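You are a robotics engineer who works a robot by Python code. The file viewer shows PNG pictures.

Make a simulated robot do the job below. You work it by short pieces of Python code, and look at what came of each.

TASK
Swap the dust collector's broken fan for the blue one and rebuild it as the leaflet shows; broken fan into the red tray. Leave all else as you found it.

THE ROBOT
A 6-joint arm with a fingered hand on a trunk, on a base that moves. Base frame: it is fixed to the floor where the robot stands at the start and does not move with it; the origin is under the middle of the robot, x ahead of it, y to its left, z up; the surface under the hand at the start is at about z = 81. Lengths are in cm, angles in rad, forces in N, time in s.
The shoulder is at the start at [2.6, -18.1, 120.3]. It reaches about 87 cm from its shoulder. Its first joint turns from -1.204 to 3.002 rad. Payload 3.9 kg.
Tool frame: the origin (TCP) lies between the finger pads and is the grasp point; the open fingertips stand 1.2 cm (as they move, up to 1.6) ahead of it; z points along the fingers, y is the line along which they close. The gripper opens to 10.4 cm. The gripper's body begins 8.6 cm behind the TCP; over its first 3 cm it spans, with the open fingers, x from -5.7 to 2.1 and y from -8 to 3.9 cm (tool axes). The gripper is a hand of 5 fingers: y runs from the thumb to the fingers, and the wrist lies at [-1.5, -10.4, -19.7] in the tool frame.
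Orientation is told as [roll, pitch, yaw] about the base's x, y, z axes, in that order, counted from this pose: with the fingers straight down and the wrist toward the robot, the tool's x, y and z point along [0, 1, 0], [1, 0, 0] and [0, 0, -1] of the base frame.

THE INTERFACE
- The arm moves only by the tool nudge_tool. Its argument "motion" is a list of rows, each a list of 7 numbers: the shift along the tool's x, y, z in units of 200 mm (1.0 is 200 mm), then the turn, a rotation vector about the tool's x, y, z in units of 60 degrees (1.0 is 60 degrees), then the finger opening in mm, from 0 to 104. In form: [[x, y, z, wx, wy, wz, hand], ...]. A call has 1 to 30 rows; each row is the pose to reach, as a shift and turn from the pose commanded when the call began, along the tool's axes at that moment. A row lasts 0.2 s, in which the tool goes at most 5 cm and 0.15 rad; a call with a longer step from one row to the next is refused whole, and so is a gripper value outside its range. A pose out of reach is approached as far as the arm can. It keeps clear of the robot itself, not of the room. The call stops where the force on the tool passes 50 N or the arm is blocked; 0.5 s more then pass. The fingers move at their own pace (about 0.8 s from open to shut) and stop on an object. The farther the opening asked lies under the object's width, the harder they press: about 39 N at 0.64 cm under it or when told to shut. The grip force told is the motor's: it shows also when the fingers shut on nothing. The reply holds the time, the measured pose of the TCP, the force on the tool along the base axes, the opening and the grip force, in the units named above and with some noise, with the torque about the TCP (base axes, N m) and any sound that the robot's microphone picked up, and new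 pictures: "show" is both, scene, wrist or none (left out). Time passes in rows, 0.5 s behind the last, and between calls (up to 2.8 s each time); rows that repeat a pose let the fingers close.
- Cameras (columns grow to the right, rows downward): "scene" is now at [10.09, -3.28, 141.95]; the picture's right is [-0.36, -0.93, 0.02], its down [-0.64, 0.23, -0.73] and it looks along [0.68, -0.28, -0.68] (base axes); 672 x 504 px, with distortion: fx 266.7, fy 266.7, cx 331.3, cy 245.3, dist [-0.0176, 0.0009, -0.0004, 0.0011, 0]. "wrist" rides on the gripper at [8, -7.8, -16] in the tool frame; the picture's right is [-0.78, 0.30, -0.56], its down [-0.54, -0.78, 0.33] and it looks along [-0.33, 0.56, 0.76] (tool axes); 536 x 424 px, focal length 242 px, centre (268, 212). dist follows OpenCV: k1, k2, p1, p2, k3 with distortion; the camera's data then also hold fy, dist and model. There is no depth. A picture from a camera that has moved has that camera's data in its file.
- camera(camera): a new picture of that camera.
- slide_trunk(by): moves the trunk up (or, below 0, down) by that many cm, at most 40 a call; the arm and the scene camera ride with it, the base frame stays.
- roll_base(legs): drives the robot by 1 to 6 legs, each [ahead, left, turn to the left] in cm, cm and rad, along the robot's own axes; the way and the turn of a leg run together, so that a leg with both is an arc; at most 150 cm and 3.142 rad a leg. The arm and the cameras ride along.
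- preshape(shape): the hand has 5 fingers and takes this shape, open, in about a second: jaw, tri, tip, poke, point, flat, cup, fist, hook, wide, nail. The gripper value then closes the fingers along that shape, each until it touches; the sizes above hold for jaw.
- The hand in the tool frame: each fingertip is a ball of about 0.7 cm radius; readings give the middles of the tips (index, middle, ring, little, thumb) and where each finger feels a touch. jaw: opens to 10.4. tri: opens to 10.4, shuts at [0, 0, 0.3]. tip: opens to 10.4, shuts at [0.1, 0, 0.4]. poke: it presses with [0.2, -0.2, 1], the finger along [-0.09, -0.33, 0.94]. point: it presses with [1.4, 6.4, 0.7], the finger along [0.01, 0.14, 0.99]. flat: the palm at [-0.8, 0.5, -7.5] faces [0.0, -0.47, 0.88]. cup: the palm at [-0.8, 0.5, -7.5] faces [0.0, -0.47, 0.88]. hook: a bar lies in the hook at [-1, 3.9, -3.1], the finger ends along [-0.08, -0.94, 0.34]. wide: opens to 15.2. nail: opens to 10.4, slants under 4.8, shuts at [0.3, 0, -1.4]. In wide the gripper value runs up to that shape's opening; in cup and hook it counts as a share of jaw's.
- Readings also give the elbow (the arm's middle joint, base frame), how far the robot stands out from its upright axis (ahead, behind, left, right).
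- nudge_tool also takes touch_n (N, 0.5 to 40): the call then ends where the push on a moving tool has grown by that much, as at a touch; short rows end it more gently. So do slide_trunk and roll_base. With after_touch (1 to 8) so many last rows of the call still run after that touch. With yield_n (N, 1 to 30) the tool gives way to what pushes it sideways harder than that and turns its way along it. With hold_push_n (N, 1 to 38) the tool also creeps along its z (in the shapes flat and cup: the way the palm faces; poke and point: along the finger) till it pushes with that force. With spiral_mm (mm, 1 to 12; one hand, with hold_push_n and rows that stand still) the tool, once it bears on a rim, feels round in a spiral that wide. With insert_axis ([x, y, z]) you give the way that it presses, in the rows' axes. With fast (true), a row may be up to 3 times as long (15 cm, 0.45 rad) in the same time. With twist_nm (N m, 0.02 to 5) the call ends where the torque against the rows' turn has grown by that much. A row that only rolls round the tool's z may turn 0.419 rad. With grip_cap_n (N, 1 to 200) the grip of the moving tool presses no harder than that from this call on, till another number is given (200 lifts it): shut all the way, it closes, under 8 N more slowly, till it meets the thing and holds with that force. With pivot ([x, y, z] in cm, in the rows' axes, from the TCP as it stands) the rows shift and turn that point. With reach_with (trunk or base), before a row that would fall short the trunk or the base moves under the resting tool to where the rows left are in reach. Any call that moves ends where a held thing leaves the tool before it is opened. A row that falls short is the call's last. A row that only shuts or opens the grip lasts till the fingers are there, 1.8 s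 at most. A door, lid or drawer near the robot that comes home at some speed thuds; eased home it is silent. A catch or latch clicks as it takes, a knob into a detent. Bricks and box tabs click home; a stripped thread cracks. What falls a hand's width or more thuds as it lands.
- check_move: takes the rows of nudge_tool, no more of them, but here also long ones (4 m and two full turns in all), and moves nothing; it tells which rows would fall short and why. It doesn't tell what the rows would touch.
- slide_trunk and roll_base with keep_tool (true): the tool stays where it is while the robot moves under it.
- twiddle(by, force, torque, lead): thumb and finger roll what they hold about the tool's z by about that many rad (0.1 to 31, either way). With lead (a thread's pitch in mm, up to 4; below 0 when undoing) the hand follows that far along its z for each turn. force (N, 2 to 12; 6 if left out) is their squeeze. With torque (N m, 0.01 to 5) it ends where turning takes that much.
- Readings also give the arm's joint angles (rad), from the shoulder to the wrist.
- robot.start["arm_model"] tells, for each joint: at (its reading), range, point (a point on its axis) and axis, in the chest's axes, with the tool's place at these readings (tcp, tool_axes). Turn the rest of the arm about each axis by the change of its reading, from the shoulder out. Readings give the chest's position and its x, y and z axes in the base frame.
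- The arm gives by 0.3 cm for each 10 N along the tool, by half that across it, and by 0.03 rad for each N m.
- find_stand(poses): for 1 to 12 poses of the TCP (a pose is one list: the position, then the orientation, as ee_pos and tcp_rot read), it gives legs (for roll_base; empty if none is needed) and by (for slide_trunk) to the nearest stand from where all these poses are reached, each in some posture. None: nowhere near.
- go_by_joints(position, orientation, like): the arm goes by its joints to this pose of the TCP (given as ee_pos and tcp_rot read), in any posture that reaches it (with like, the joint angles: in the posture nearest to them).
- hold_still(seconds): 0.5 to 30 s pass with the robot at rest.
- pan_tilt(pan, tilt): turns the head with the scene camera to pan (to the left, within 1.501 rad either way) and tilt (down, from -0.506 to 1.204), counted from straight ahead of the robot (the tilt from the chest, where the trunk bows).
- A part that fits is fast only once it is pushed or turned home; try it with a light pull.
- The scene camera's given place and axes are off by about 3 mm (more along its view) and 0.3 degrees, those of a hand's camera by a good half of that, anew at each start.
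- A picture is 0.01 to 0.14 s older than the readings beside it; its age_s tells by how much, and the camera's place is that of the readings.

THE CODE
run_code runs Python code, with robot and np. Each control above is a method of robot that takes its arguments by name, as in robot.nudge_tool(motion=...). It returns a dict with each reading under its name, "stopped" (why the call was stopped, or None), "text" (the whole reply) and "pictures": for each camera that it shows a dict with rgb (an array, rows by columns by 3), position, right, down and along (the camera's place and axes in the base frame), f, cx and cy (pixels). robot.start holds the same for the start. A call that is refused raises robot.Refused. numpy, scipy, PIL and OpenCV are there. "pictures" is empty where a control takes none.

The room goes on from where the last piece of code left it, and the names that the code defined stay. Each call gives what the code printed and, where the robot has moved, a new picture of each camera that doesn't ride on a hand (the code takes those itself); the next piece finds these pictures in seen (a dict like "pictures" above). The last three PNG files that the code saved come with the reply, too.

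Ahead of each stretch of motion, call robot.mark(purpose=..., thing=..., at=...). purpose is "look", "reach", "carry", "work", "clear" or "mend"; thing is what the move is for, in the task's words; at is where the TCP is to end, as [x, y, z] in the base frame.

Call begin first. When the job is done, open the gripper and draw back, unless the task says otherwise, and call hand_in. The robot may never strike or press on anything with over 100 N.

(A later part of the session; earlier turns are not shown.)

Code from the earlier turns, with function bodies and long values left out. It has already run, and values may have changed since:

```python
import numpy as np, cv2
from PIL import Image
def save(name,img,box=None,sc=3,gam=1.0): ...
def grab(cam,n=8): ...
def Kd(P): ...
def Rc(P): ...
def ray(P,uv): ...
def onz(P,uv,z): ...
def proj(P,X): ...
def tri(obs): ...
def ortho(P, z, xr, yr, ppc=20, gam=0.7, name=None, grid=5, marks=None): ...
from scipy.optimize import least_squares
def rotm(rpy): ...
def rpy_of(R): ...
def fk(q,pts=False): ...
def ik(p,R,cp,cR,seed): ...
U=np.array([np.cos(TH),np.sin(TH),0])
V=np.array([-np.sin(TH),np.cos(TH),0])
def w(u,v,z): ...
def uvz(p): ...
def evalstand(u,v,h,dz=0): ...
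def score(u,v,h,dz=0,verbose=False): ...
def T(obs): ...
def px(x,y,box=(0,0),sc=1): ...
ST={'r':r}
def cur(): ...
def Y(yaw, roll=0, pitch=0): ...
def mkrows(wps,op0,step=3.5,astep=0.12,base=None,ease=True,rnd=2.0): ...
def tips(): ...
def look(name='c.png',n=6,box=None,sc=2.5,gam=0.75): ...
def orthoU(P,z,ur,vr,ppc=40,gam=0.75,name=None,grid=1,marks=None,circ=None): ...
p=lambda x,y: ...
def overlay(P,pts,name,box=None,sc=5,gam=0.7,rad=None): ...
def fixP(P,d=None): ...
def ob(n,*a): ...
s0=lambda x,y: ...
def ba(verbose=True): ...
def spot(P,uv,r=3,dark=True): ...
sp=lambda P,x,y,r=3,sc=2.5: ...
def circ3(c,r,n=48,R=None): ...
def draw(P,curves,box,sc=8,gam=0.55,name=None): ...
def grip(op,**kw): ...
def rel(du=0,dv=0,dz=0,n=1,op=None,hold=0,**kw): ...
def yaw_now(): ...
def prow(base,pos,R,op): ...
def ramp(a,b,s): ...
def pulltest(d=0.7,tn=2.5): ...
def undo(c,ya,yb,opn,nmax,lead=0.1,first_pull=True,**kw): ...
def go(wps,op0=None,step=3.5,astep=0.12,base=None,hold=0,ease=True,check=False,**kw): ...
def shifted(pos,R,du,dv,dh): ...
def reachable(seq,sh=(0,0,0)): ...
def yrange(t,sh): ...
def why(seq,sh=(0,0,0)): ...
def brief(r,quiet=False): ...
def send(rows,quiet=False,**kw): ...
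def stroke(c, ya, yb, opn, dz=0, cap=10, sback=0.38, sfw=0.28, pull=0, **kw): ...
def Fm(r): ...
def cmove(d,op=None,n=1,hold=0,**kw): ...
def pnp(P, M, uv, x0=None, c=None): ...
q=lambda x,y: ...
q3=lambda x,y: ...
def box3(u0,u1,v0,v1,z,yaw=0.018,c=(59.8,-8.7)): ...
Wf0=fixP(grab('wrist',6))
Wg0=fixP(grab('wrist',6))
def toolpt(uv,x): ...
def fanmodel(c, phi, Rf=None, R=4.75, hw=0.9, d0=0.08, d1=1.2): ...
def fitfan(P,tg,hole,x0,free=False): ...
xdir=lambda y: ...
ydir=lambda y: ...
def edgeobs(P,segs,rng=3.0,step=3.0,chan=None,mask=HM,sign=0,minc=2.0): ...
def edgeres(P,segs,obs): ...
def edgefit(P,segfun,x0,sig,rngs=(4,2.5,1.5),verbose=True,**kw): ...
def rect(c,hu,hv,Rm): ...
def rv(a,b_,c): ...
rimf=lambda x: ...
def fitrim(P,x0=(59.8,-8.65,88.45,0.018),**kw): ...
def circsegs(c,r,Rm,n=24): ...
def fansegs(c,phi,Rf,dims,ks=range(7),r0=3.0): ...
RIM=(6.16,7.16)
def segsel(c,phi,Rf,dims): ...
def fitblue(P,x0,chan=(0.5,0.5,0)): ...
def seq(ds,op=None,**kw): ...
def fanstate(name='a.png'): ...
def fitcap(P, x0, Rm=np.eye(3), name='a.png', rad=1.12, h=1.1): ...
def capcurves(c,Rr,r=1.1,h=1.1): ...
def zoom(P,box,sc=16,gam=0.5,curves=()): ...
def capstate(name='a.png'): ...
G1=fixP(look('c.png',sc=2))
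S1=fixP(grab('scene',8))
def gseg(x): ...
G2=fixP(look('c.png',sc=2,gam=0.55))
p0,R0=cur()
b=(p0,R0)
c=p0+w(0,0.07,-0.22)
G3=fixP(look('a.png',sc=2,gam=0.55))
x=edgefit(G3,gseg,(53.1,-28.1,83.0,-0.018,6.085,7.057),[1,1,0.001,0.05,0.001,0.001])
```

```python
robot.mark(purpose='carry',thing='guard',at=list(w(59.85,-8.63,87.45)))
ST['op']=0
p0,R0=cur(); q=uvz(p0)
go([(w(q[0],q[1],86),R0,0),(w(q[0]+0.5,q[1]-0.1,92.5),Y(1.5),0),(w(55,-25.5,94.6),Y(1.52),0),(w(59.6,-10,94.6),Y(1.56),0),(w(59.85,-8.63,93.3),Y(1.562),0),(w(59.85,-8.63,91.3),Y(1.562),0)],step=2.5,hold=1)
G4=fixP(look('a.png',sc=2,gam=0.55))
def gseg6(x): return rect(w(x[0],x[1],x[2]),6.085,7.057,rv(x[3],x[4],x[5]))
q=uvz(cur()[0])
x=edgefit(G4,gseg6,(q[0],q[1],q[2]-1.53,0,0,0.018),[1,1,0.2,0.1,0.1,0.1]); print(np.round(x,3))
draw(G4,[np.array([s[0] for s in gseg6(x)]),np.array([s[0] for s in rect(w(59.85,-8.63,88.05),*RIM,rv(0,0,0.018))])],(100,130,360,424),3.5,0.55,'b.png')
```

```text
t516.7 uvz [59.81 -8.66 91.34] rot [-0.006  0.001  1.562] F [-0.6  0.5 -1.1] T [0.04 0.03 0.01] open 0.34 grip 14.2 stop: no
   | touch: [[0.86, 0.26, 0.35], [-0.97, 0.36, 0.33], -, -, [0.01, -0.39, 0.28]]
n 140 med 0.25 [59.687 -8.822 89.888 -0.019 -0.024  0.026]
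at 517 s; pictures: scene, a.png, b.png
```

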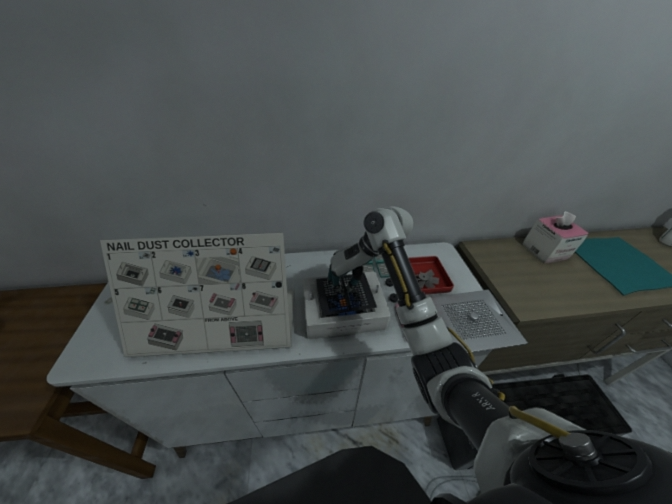

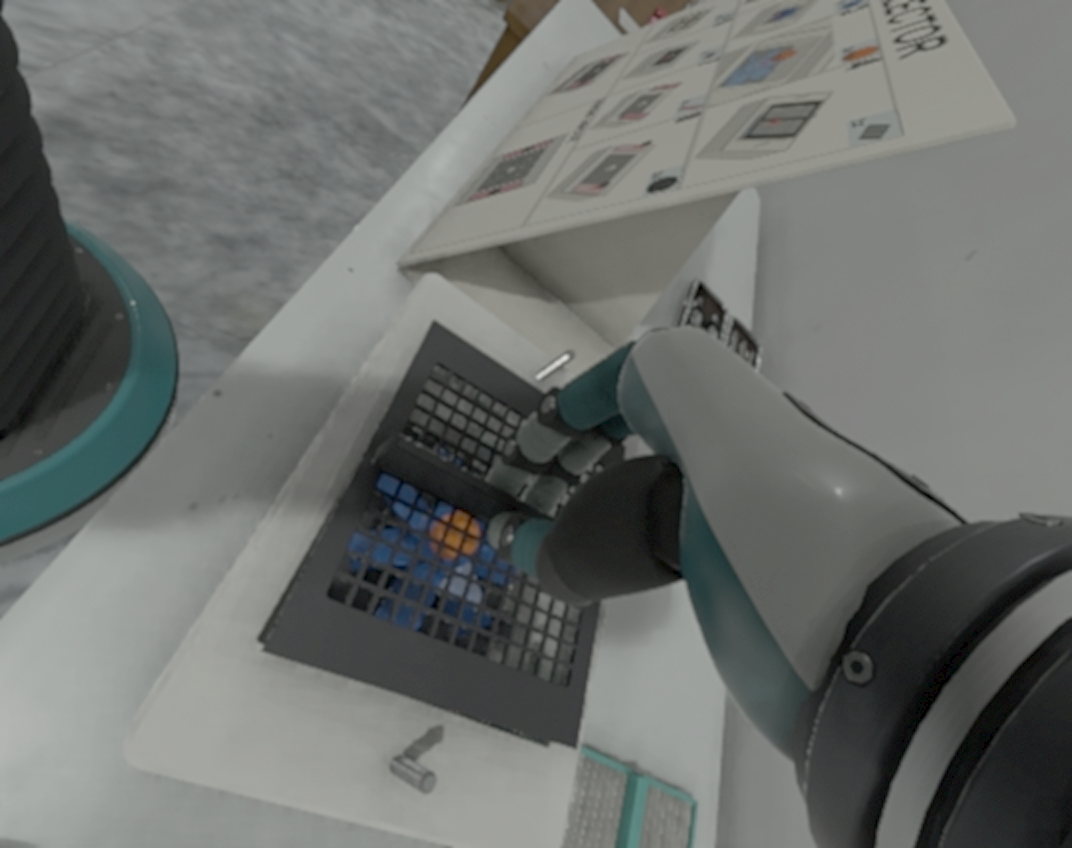

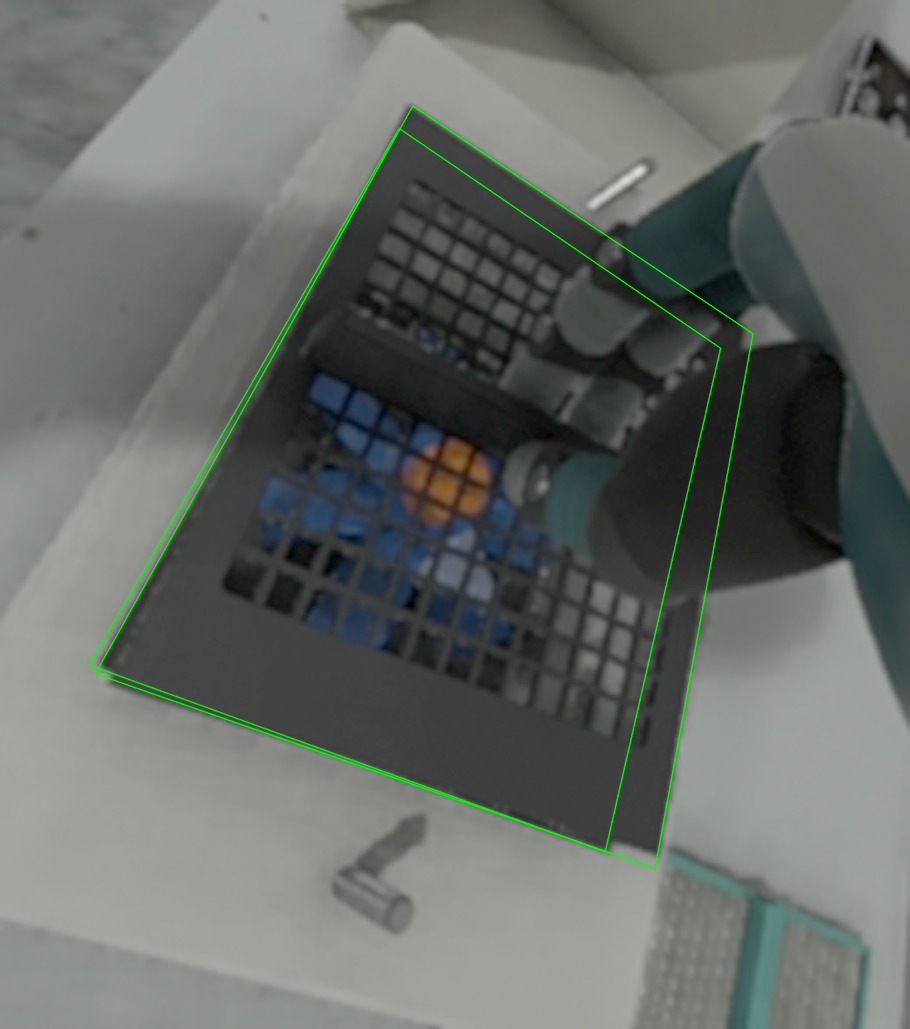

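```python
G4=fixP(grab('wrist',12))
save('a.png',G4['rgb'],(115,290,305,410),6,0.6)
save('b.png',G4['rgb'],(180,125,320,235),7,0.6)
save('c.png',G3['rgb'],(115,290,305,410),6,0.6)
print(np.round(fitrim(G2,(59.85,-8.65,88.05,0.018)),3), np.round(fitrim(G3,(59.85,-8.65,88.05,0.018)),3))
```

```text
n 89 med 0.09 n 90 med 0.18 [59.753 -8.697 88.158  0.019] [59.892 -8.755 88.066  0.019]
at 517 s; pictures: a.png, b.png, c.png
```

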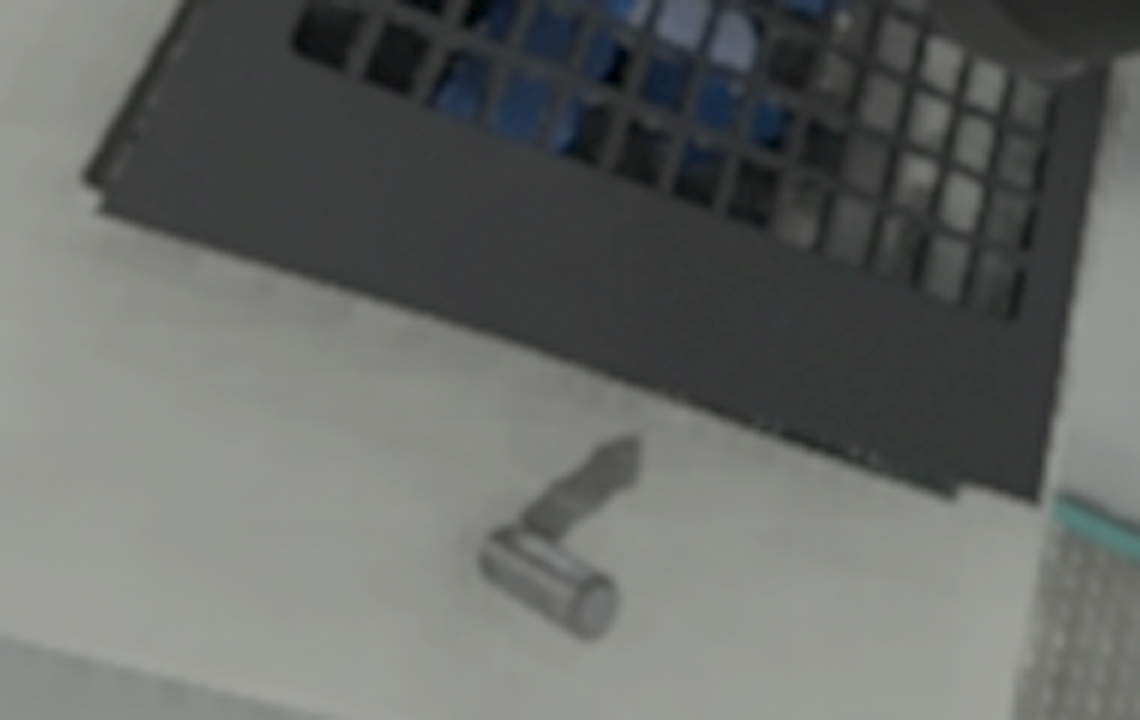

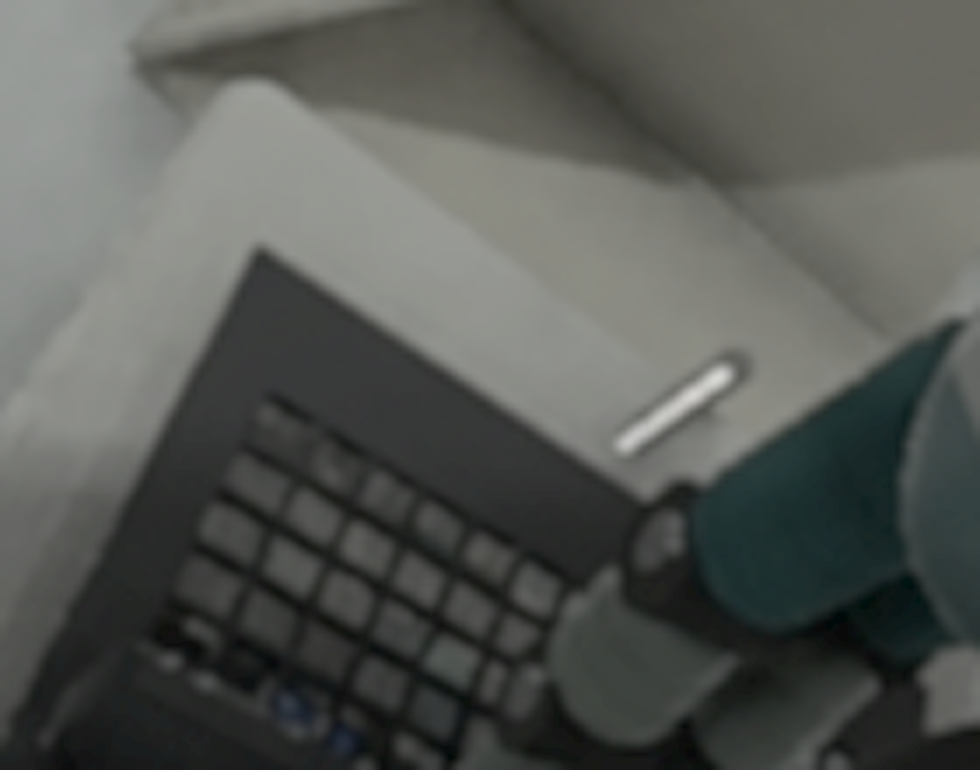

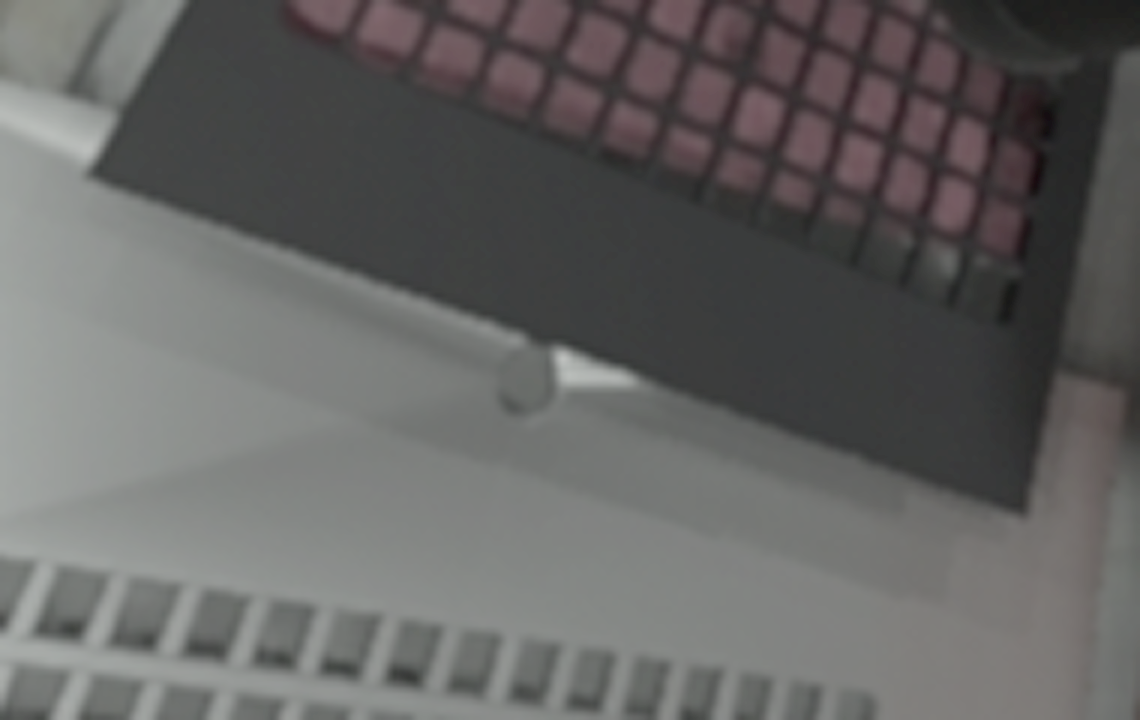

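```python
bA=(115,290,305,410); bB=(180,125,320,235)
for nm,pp in (('rim FR',px(82,182,bA,6)),('rim BR',px(957,498,bA,6)),('stud R base',px(505,555,bA,6)),('stud L base',px(622,448,bB,7))):
    print(nm,np.round(uvz(onz(G4,pp,88.05)),2))
print('model rim',[np.round(uvz(s[0]),2) for s in rect(w(59.85,-8.63,88.05),*RIM,rv(0,0,0.018))])
# guard: grid lines + outer edges as model, from G2/G3
xg3=edgefit(G3,gseg6,(53.17,-28.2,83,0,0,-0.065),[1,1,0.01,0.01,0.01,0.1]); print(np.round(xg3,3))
def gor(P,x,name=None,ppc=50):
    Rm=rv(x[3],x[4],x[5]); c=w(*x[:3])
    us=7-np.arange(14*ppc)/ppc; vs=8-np.arange(16*ppc)/ppc; Vv,Uu=np.meshgrid(vs,us)
    X=c+(Rm@(Uu.ravel()[:,None]*U+Vv.ravel()[:,None]*V).T).T
    uv=proj(P,X).astype(np.float32)
    im=cv2.remap(P['rgb'],uv[:,0].reshape(Uu.shape),uv[:,1].reshape(Uu.shape),cv2.INTER_CUBIC)
    im=(255*(im/255.)**0.55).astype(np.uint8).copy()
    for a in range(-6,7):
        for b_ in range(-7,8): cv2.drawMarker(im,(int((8-b_)*ppc),int((7-a)*ppc)),(255,255,0),0,3,1)
    cv2.rectangle(im,(int((8-7.057)*ppc),int((7-6.085)*ppc)),(int((8+7.057)*ppc),int((7+6.085)*ppc)),(0,255,0),1)
    if name: Image.fromarray(im).save(name)
    return im
gor(G3,xg3,'a.png')
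M=[w(6.085*a,7.057*b_,0) for a,b_ in ((-1,1),(-1,-1),(1,-1))]
uvp=[px(260,243,bB,7),px(97,211,bA,6),px(1040,503,bA,6)]
f=lambda x: np.r_[(proj(G4,w(*x[:3])+(rv(*x[3:])@np.array(M).T).T)-np.array(uvp)).ravel()/0.4,(x[2]-89.8)/0.1,x[3]/0.02,x[4]/0.02]
xg4=least_squares(f,(59.8,-8.7,89.8,0,0,0.03)).x; print(np.round(xg4,3),np.round(f(xg4),2))
gor(G4,xg4,'b.png')
```

```text
rim FR [ 54.01 -15.86  88.05]
rim BR [ 66.29 -15.62  88.05]
stud R base [ 60.23 -17.77  88.05]
stud L base [59.76  0.26 88.05]
model rim [array([ 53.82, -15.9 ,  88.05]), array([53.56, -1.58, 88.05]), array([65.88, -1.36, 88.05]), array([ 66.14, -15.68,  88.05])]
n 145 med 0.1 [ 53.168 -28.196  83.002   0.     -0.011  -0.066]
[59.782 -8.705 89.769 -0.002 -0.01   0.055] [-0.27 -0.36  0.32 -0.06 -0.13  0.36 -0.31 -0.11 -0.52]
at 517 s; pictures: a.png, b.png
```

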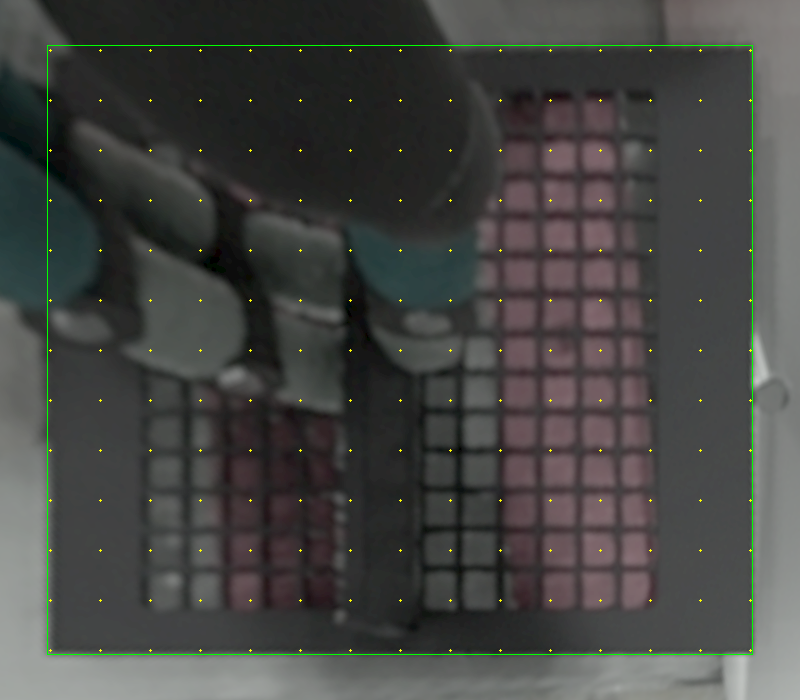

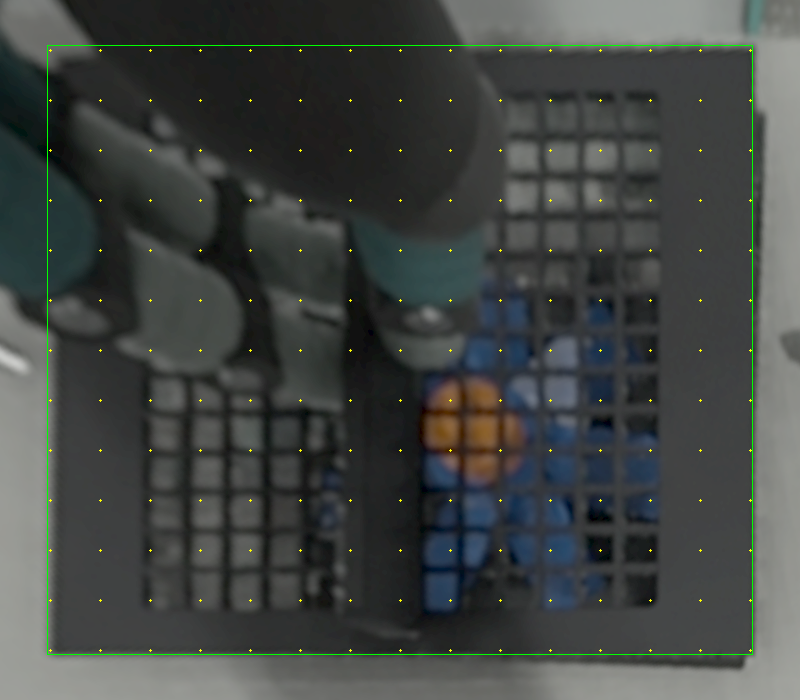

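```python
p0,R0=cur(); b=(p0,R0)
R1=rv(0,0,-0.036)@R0
c=p0+w(0.23,0.15,-0.85)
send([prow(b,p0+w(0.23,0.15,-0.4),R1,0),prow(b,c,R1,0),prow(b,c,R1,0)],touch_n=3)
G5=fixP(grab('wrist',10))
save('a.png',G5['rgb'],bA,6,0.6)
save('b.png',G5['rgb'],bB,7,0.6)
q=uvz(cur()[0]); print(q)
xg5=np.r_[xg4[:3]+(q-uvz(p0)),xg4[3:5],xg4[5]-0.036]; xg5[1]-=0.03
gor(G5,xg5,'c.png')
```

```text
t517.7 uvz [59.99 -8.47 90.48] rot [-0.007  0.     1.527] F [-0.5 -0.5 -0.8] T [0.   0.02 0.02] open 0.34 grip 14.2 stop: no
   | touch: [[0.8, 0.31, 0.35], [-0.95, 0.44, 0.33], -, -, [-0.05, -0.41, 0.26]]
[59.993 -8.466 90.48 ]
at 518 s; pictures: scene, a.png, b.png, c.png
```

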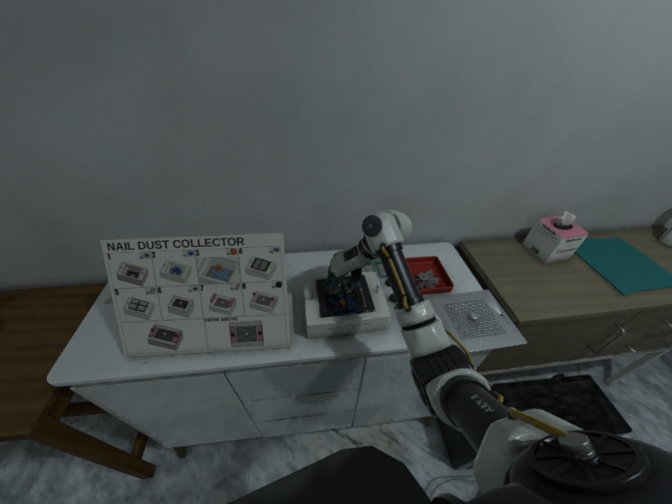

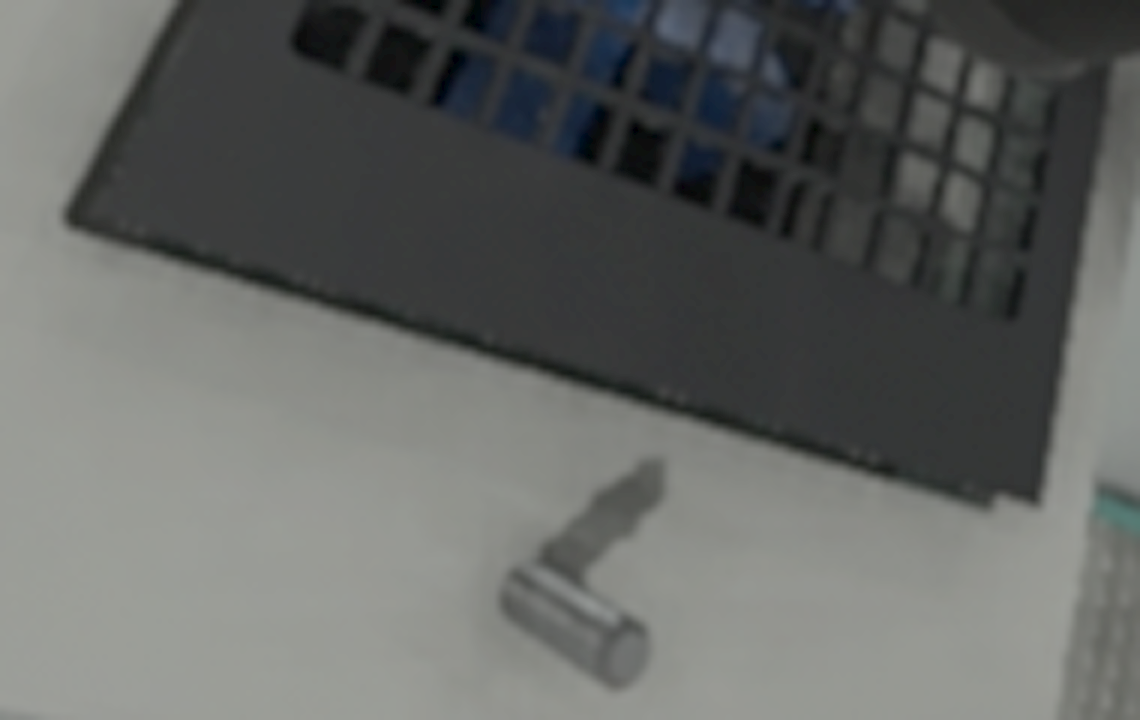

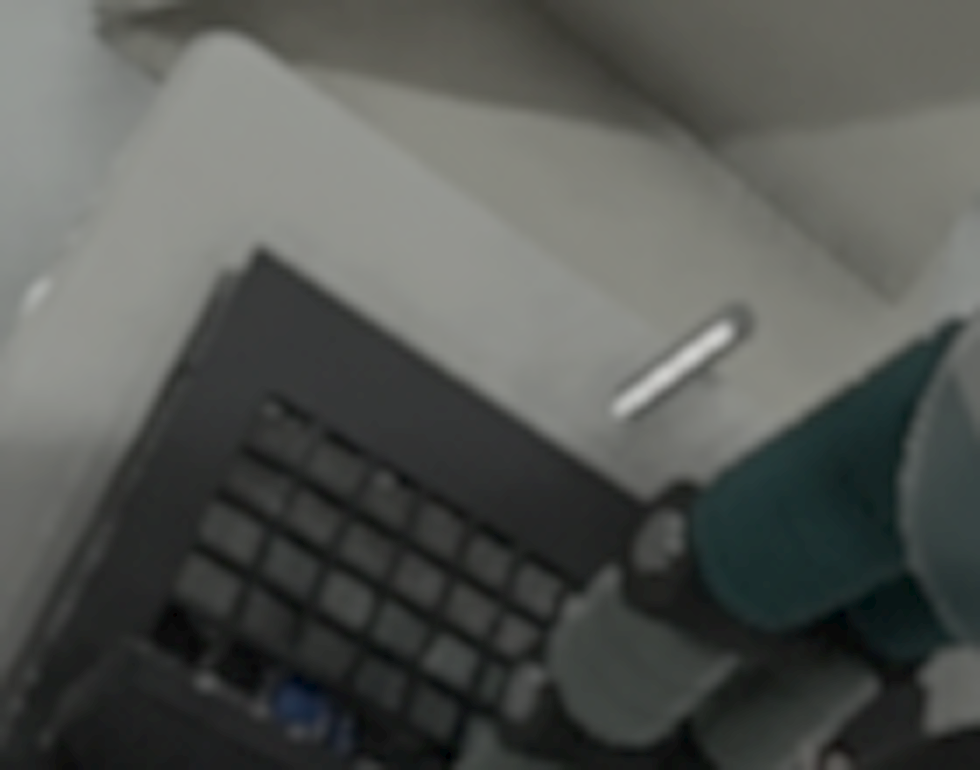

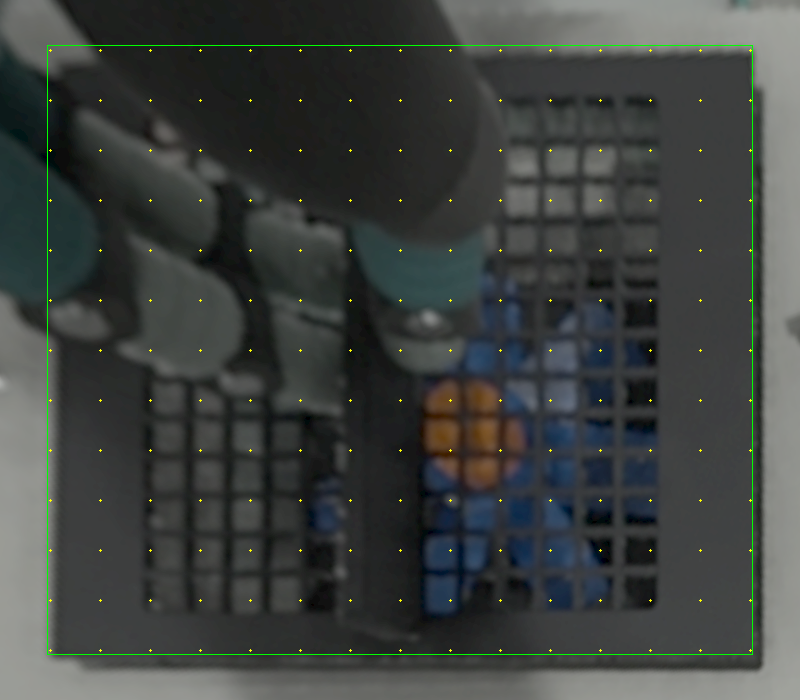

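```python
Mr=[w(RIM[0]*a,RIM[1]*b_,0) for a,b_ in ((-1,1),(-1,-1),(1,-1))]
uvr=[px(222,270,bB,7),px(64,222,bA,6),px(992,511,bA,6)]
f=lambda x: np.r_[(proj(G5,w(*x[:3])+(rv(0,0,x[3])@np.array(Mr).T).T)-np.array(uvr)).ravel()/0.4,(x[2]-88.05)/0.2]
xr=least_squares(f,(59.8,-8.7,88.05,0.02)).x; print('rim',np.round(xr,3),np.round(f(xr),2))
uvp=[px(261,244,bB,7),px(97,212,bA,6),px(1041,505,bA,6)]
f=lambda x: np.r_[(proj(G5,w(*x[:3])+(rv(*x[3:])@np.array(M).T).T)-np.array(uvp)).ravel()/0.4,(x[2]-88.92)/0.1,x[3]/0.02,x[4]/0.02]
xg5=least_squares(f,(59.8,-8.7,88.9,0,0,0.03)).x; print('guard',np.round(xg5,3),np.round(f(xg5),2))
```

```text
rim [59.868 -8.617 87.911  0.019] [ 1.39 -0.38 -0.48  0.96 -0.51 -0.97 -0.7 ]
guard [59.919 -8.533 88.867 -0.002 -0.009  0.019] [-0.24 -0.42  0.28 -0.05 -0.07  0.37 -0.53 -0.12 -0.47]
at 518 s; pictures: none, as the robot has not moved
```

```python
p0,R0=cur(); b=(p0,R0)
rows=[prow(b,p0+w(-0.05,-0.08,-dz),R0,0) for dz in (0.15,0.4,0.7,1.0,1.4,1.8,2.2,2.5,2.8,3.0,3.2,3.4)]
send(rows,touch_n=2.5)
G6=fixP(look('a.png',sc=2,gam=0.55))
```

```text
t520.7 uvz [59.93 -8.52 87.43] rot [-0.007  0.     1.527] F [-0.6  0.1  0.2] T [ 0.01 -0.01  0.01] open 0.19 grip 14.7 stop: stopped in row 12: the force on the tool changed by as much 
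   | touch: [[0.78, 0.29, 0.41], [-0.82, 0.47, 0.4], -, -, [0.09, -0.41, 0.28]]
at 521 s; pictures: scene, a.png
```

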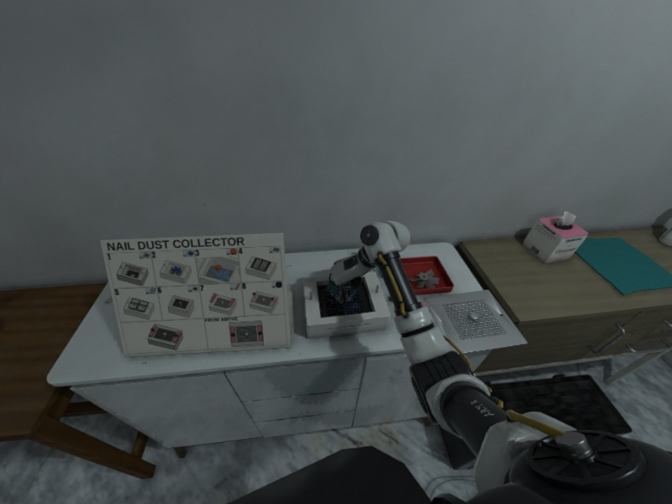

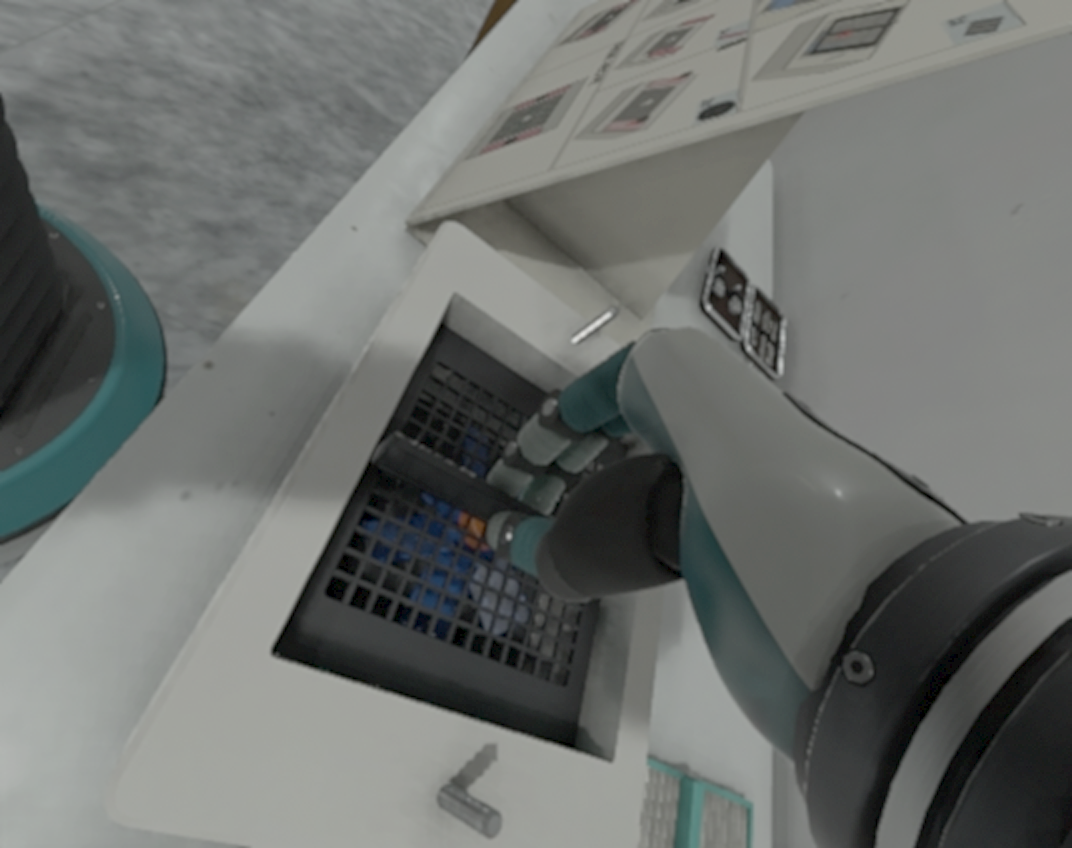

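```python
grd_seat=cur()
robot.mark(purpose='clear',thing='guard',at=list(w(59.93,-8.52,92)))
p0,R0=cur(); q=uvz(p0)
go([(p0,R0,22)],hold=1)
robot.mark(purpose='reach',thing='left filter',at=list(w(77.1,-19.2,83.2)))
go([(w(q[0],q[1],90.5),R0,22),(w(62,-9.5,93.2),Y(1.25),24),(w(70,-14,93.2),Y(0.6),24),(w(76.5,-18.8,91),Y(0.1),24),(w(77.1,-19.2,88.0),Y(0.0),24)],astep=0.14)
F1=fixP(look('c.png',sc=2,gam=0.6))
orthoU(F1,82.2,(68,86),(-32,-13),48,0.6,'o.png')
print(uvz(F1['position']))
save('d.png',Wf0['rgb'],None,2,0.6)
```

```text
t522.4 uvz [59.91 -8.52 87.44] rot [-0.007  0.     1.527] Fm [-0.2  0.   0. ] T [-0.03  0.03  0.01] open 2.08 grip 0.1 stop: no
t525.6 uvz [ 77.04 -19.33  87.69] rot [0.004 0.    0.   ] F [-0.1 -0.1  0.1] T [0.01 0.02 0.01] open 2.22 grip 0.0 stop: no
[ 69.058 -11.638 103.802]
at 526 s; pictures: scene, c.png, o.png, d.png
```

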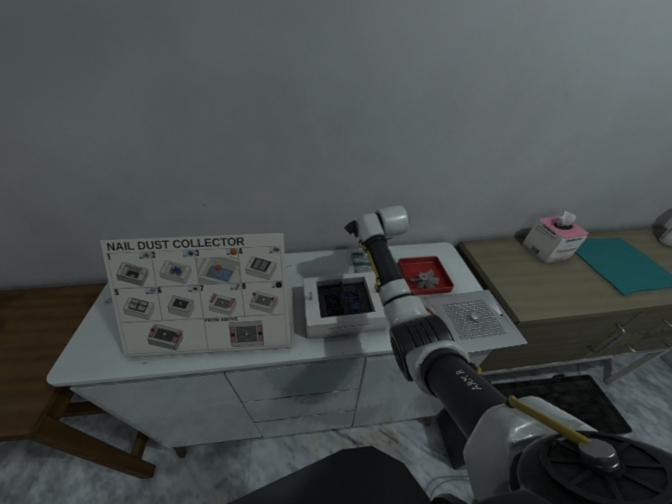

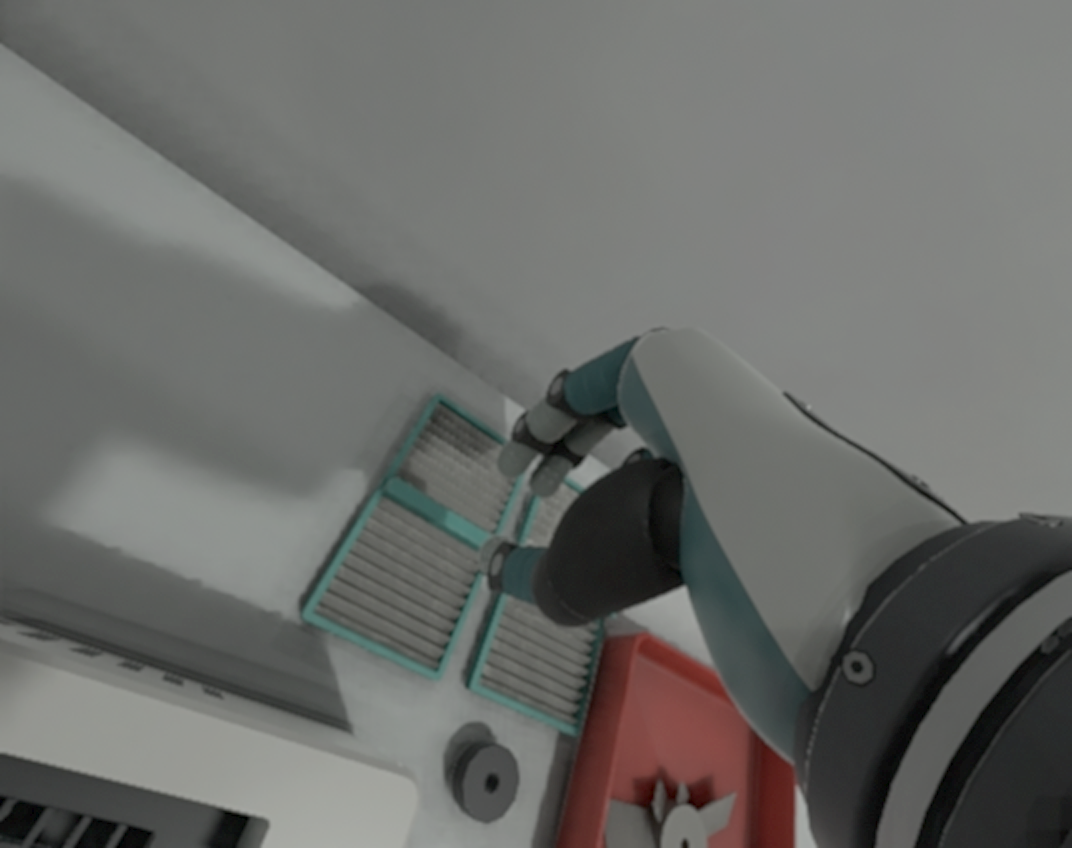

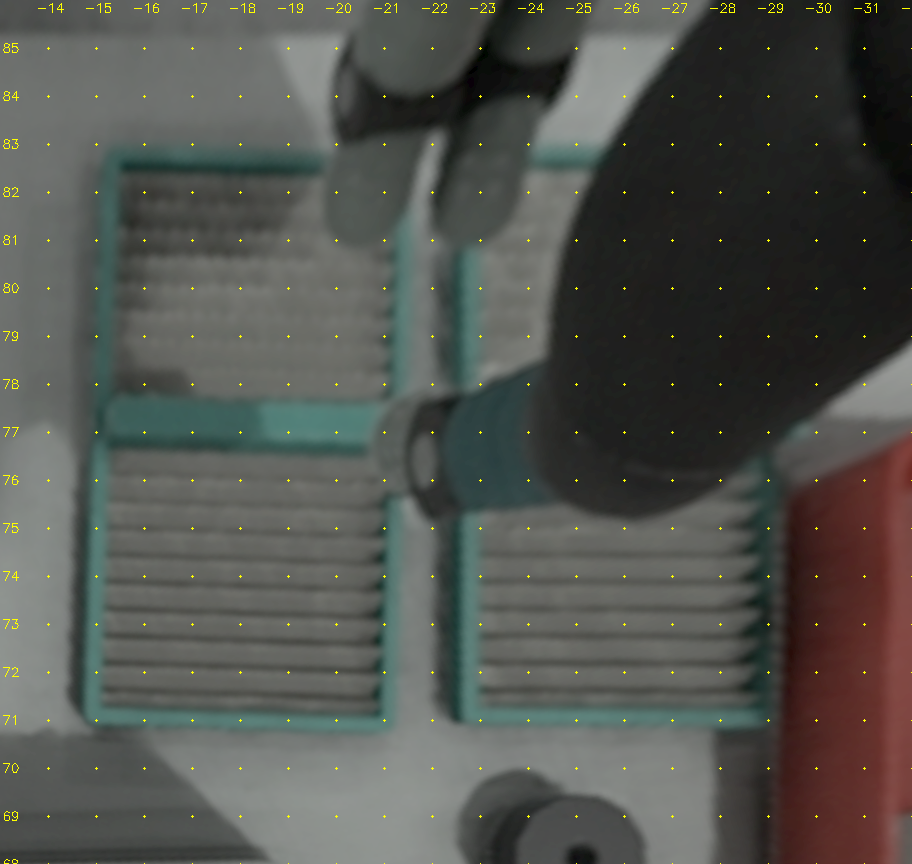

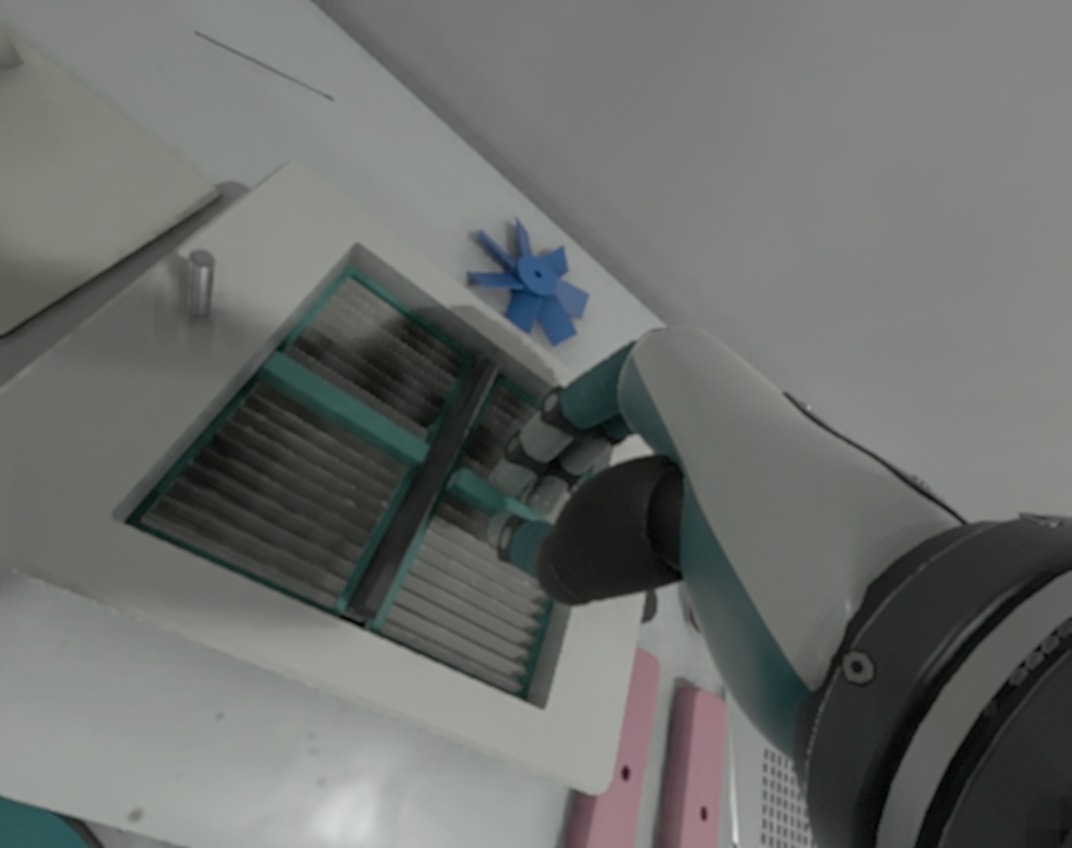

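```python
go([(w(77.03,-19.0,85.3),Y(-0.02),22),(w(77.03,-19.0,83.15),Y(-0.02),22)],step=1.3,touch_n=5)
F2=fixP(look('a.png',sc=2,gam=0.55))
orthoU(F2,81.8,(69,85),(-24,-13),55,0.6,'o.png'); tips()
```

```text
t528.0 uvz [ 77.02 -18.85  83.15] rot [-0.005  0.003 -0.018] F [0.2 0.1 0.5] T [0.02 0.01 0.02] open 2.17 grip 0.0 stop: no
tips [[0.9, 1.8, 0.46], [-0.91, 1.8, 0.35], [-2.5, -0.68, -5.58], [-3.7, -0.78, -6.19], [0.01, -1.87, 0.41]] q [0.714, 0.236, 0.0, 0.969, 0.084, -1.031, 0.152] trunk [-35.9, 9.8]
at 528 s; pictures: scene, a.png, o.png
```

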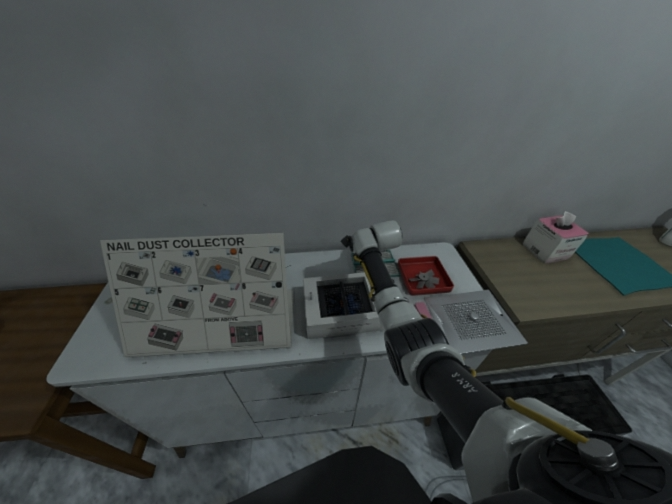

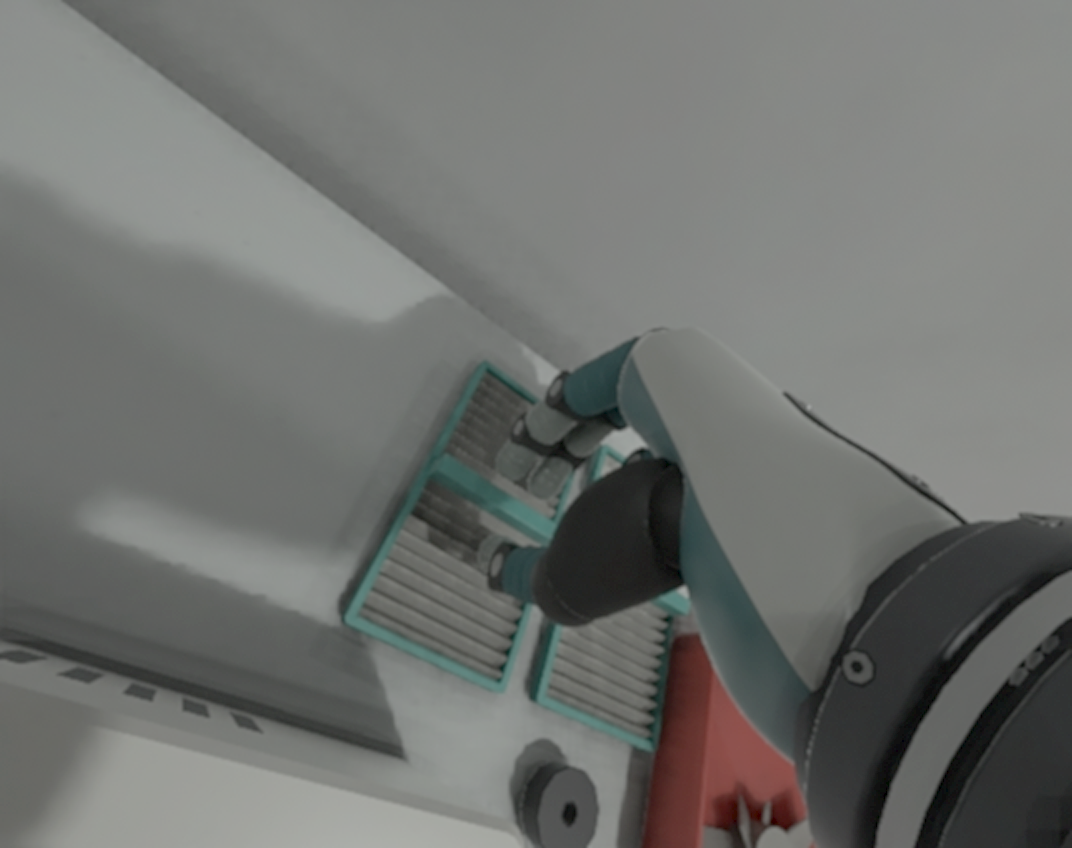

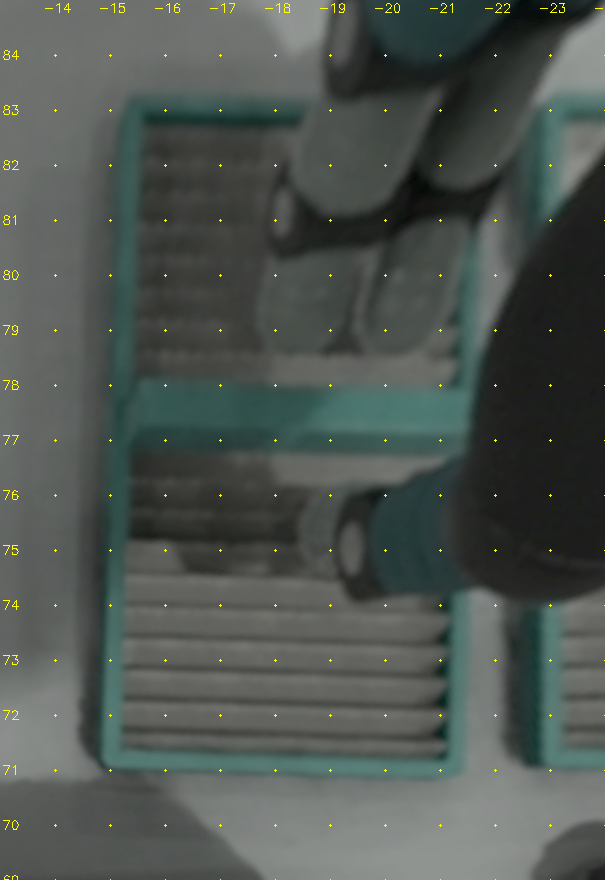

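```python
p0,R0=cur(); b=(p0,R0)
c=p0+w(0.07,0,-0.05)
send([prow(b,c,R0,22),prow(b,c,R0,0),prow(b,c,R0,0)],grip_cap_n=12)
F3=fixP(look('a.png',sc=2,gam=0.55))
orthoU(F3,81.8,(69,85),(-24,-13),55,0.6,'o.png'); tips()
```

```text
t529.8 uvz [ 77.03 -18.79  83.34] rot [-0.005  0.003 -0.018] Fm [-0.   0.1 -0. ] T [-0.04  0.02  0.03] open 0.34 grip 11.5 stop: no
   | touch: [[0.96, 0.35, 0.39], [-0.78, 0.42, 0.4], -, -, [0.01, -0.4, 0.28]]
tips [[0.97, 0.89, 0.32], [-0.83, 0.9, 0.34], [-2.46, -0.69, -6.36], [-3.54, -0.78, -6.77], [0.0, -0.9, 0.32]] q [0.717, 0.236, 0.0, 0.969, 0.082, -1.031, 0.154] trunk [-35.9, 9.8]
at 530 s; pictures: scene, a.png, o.png
```

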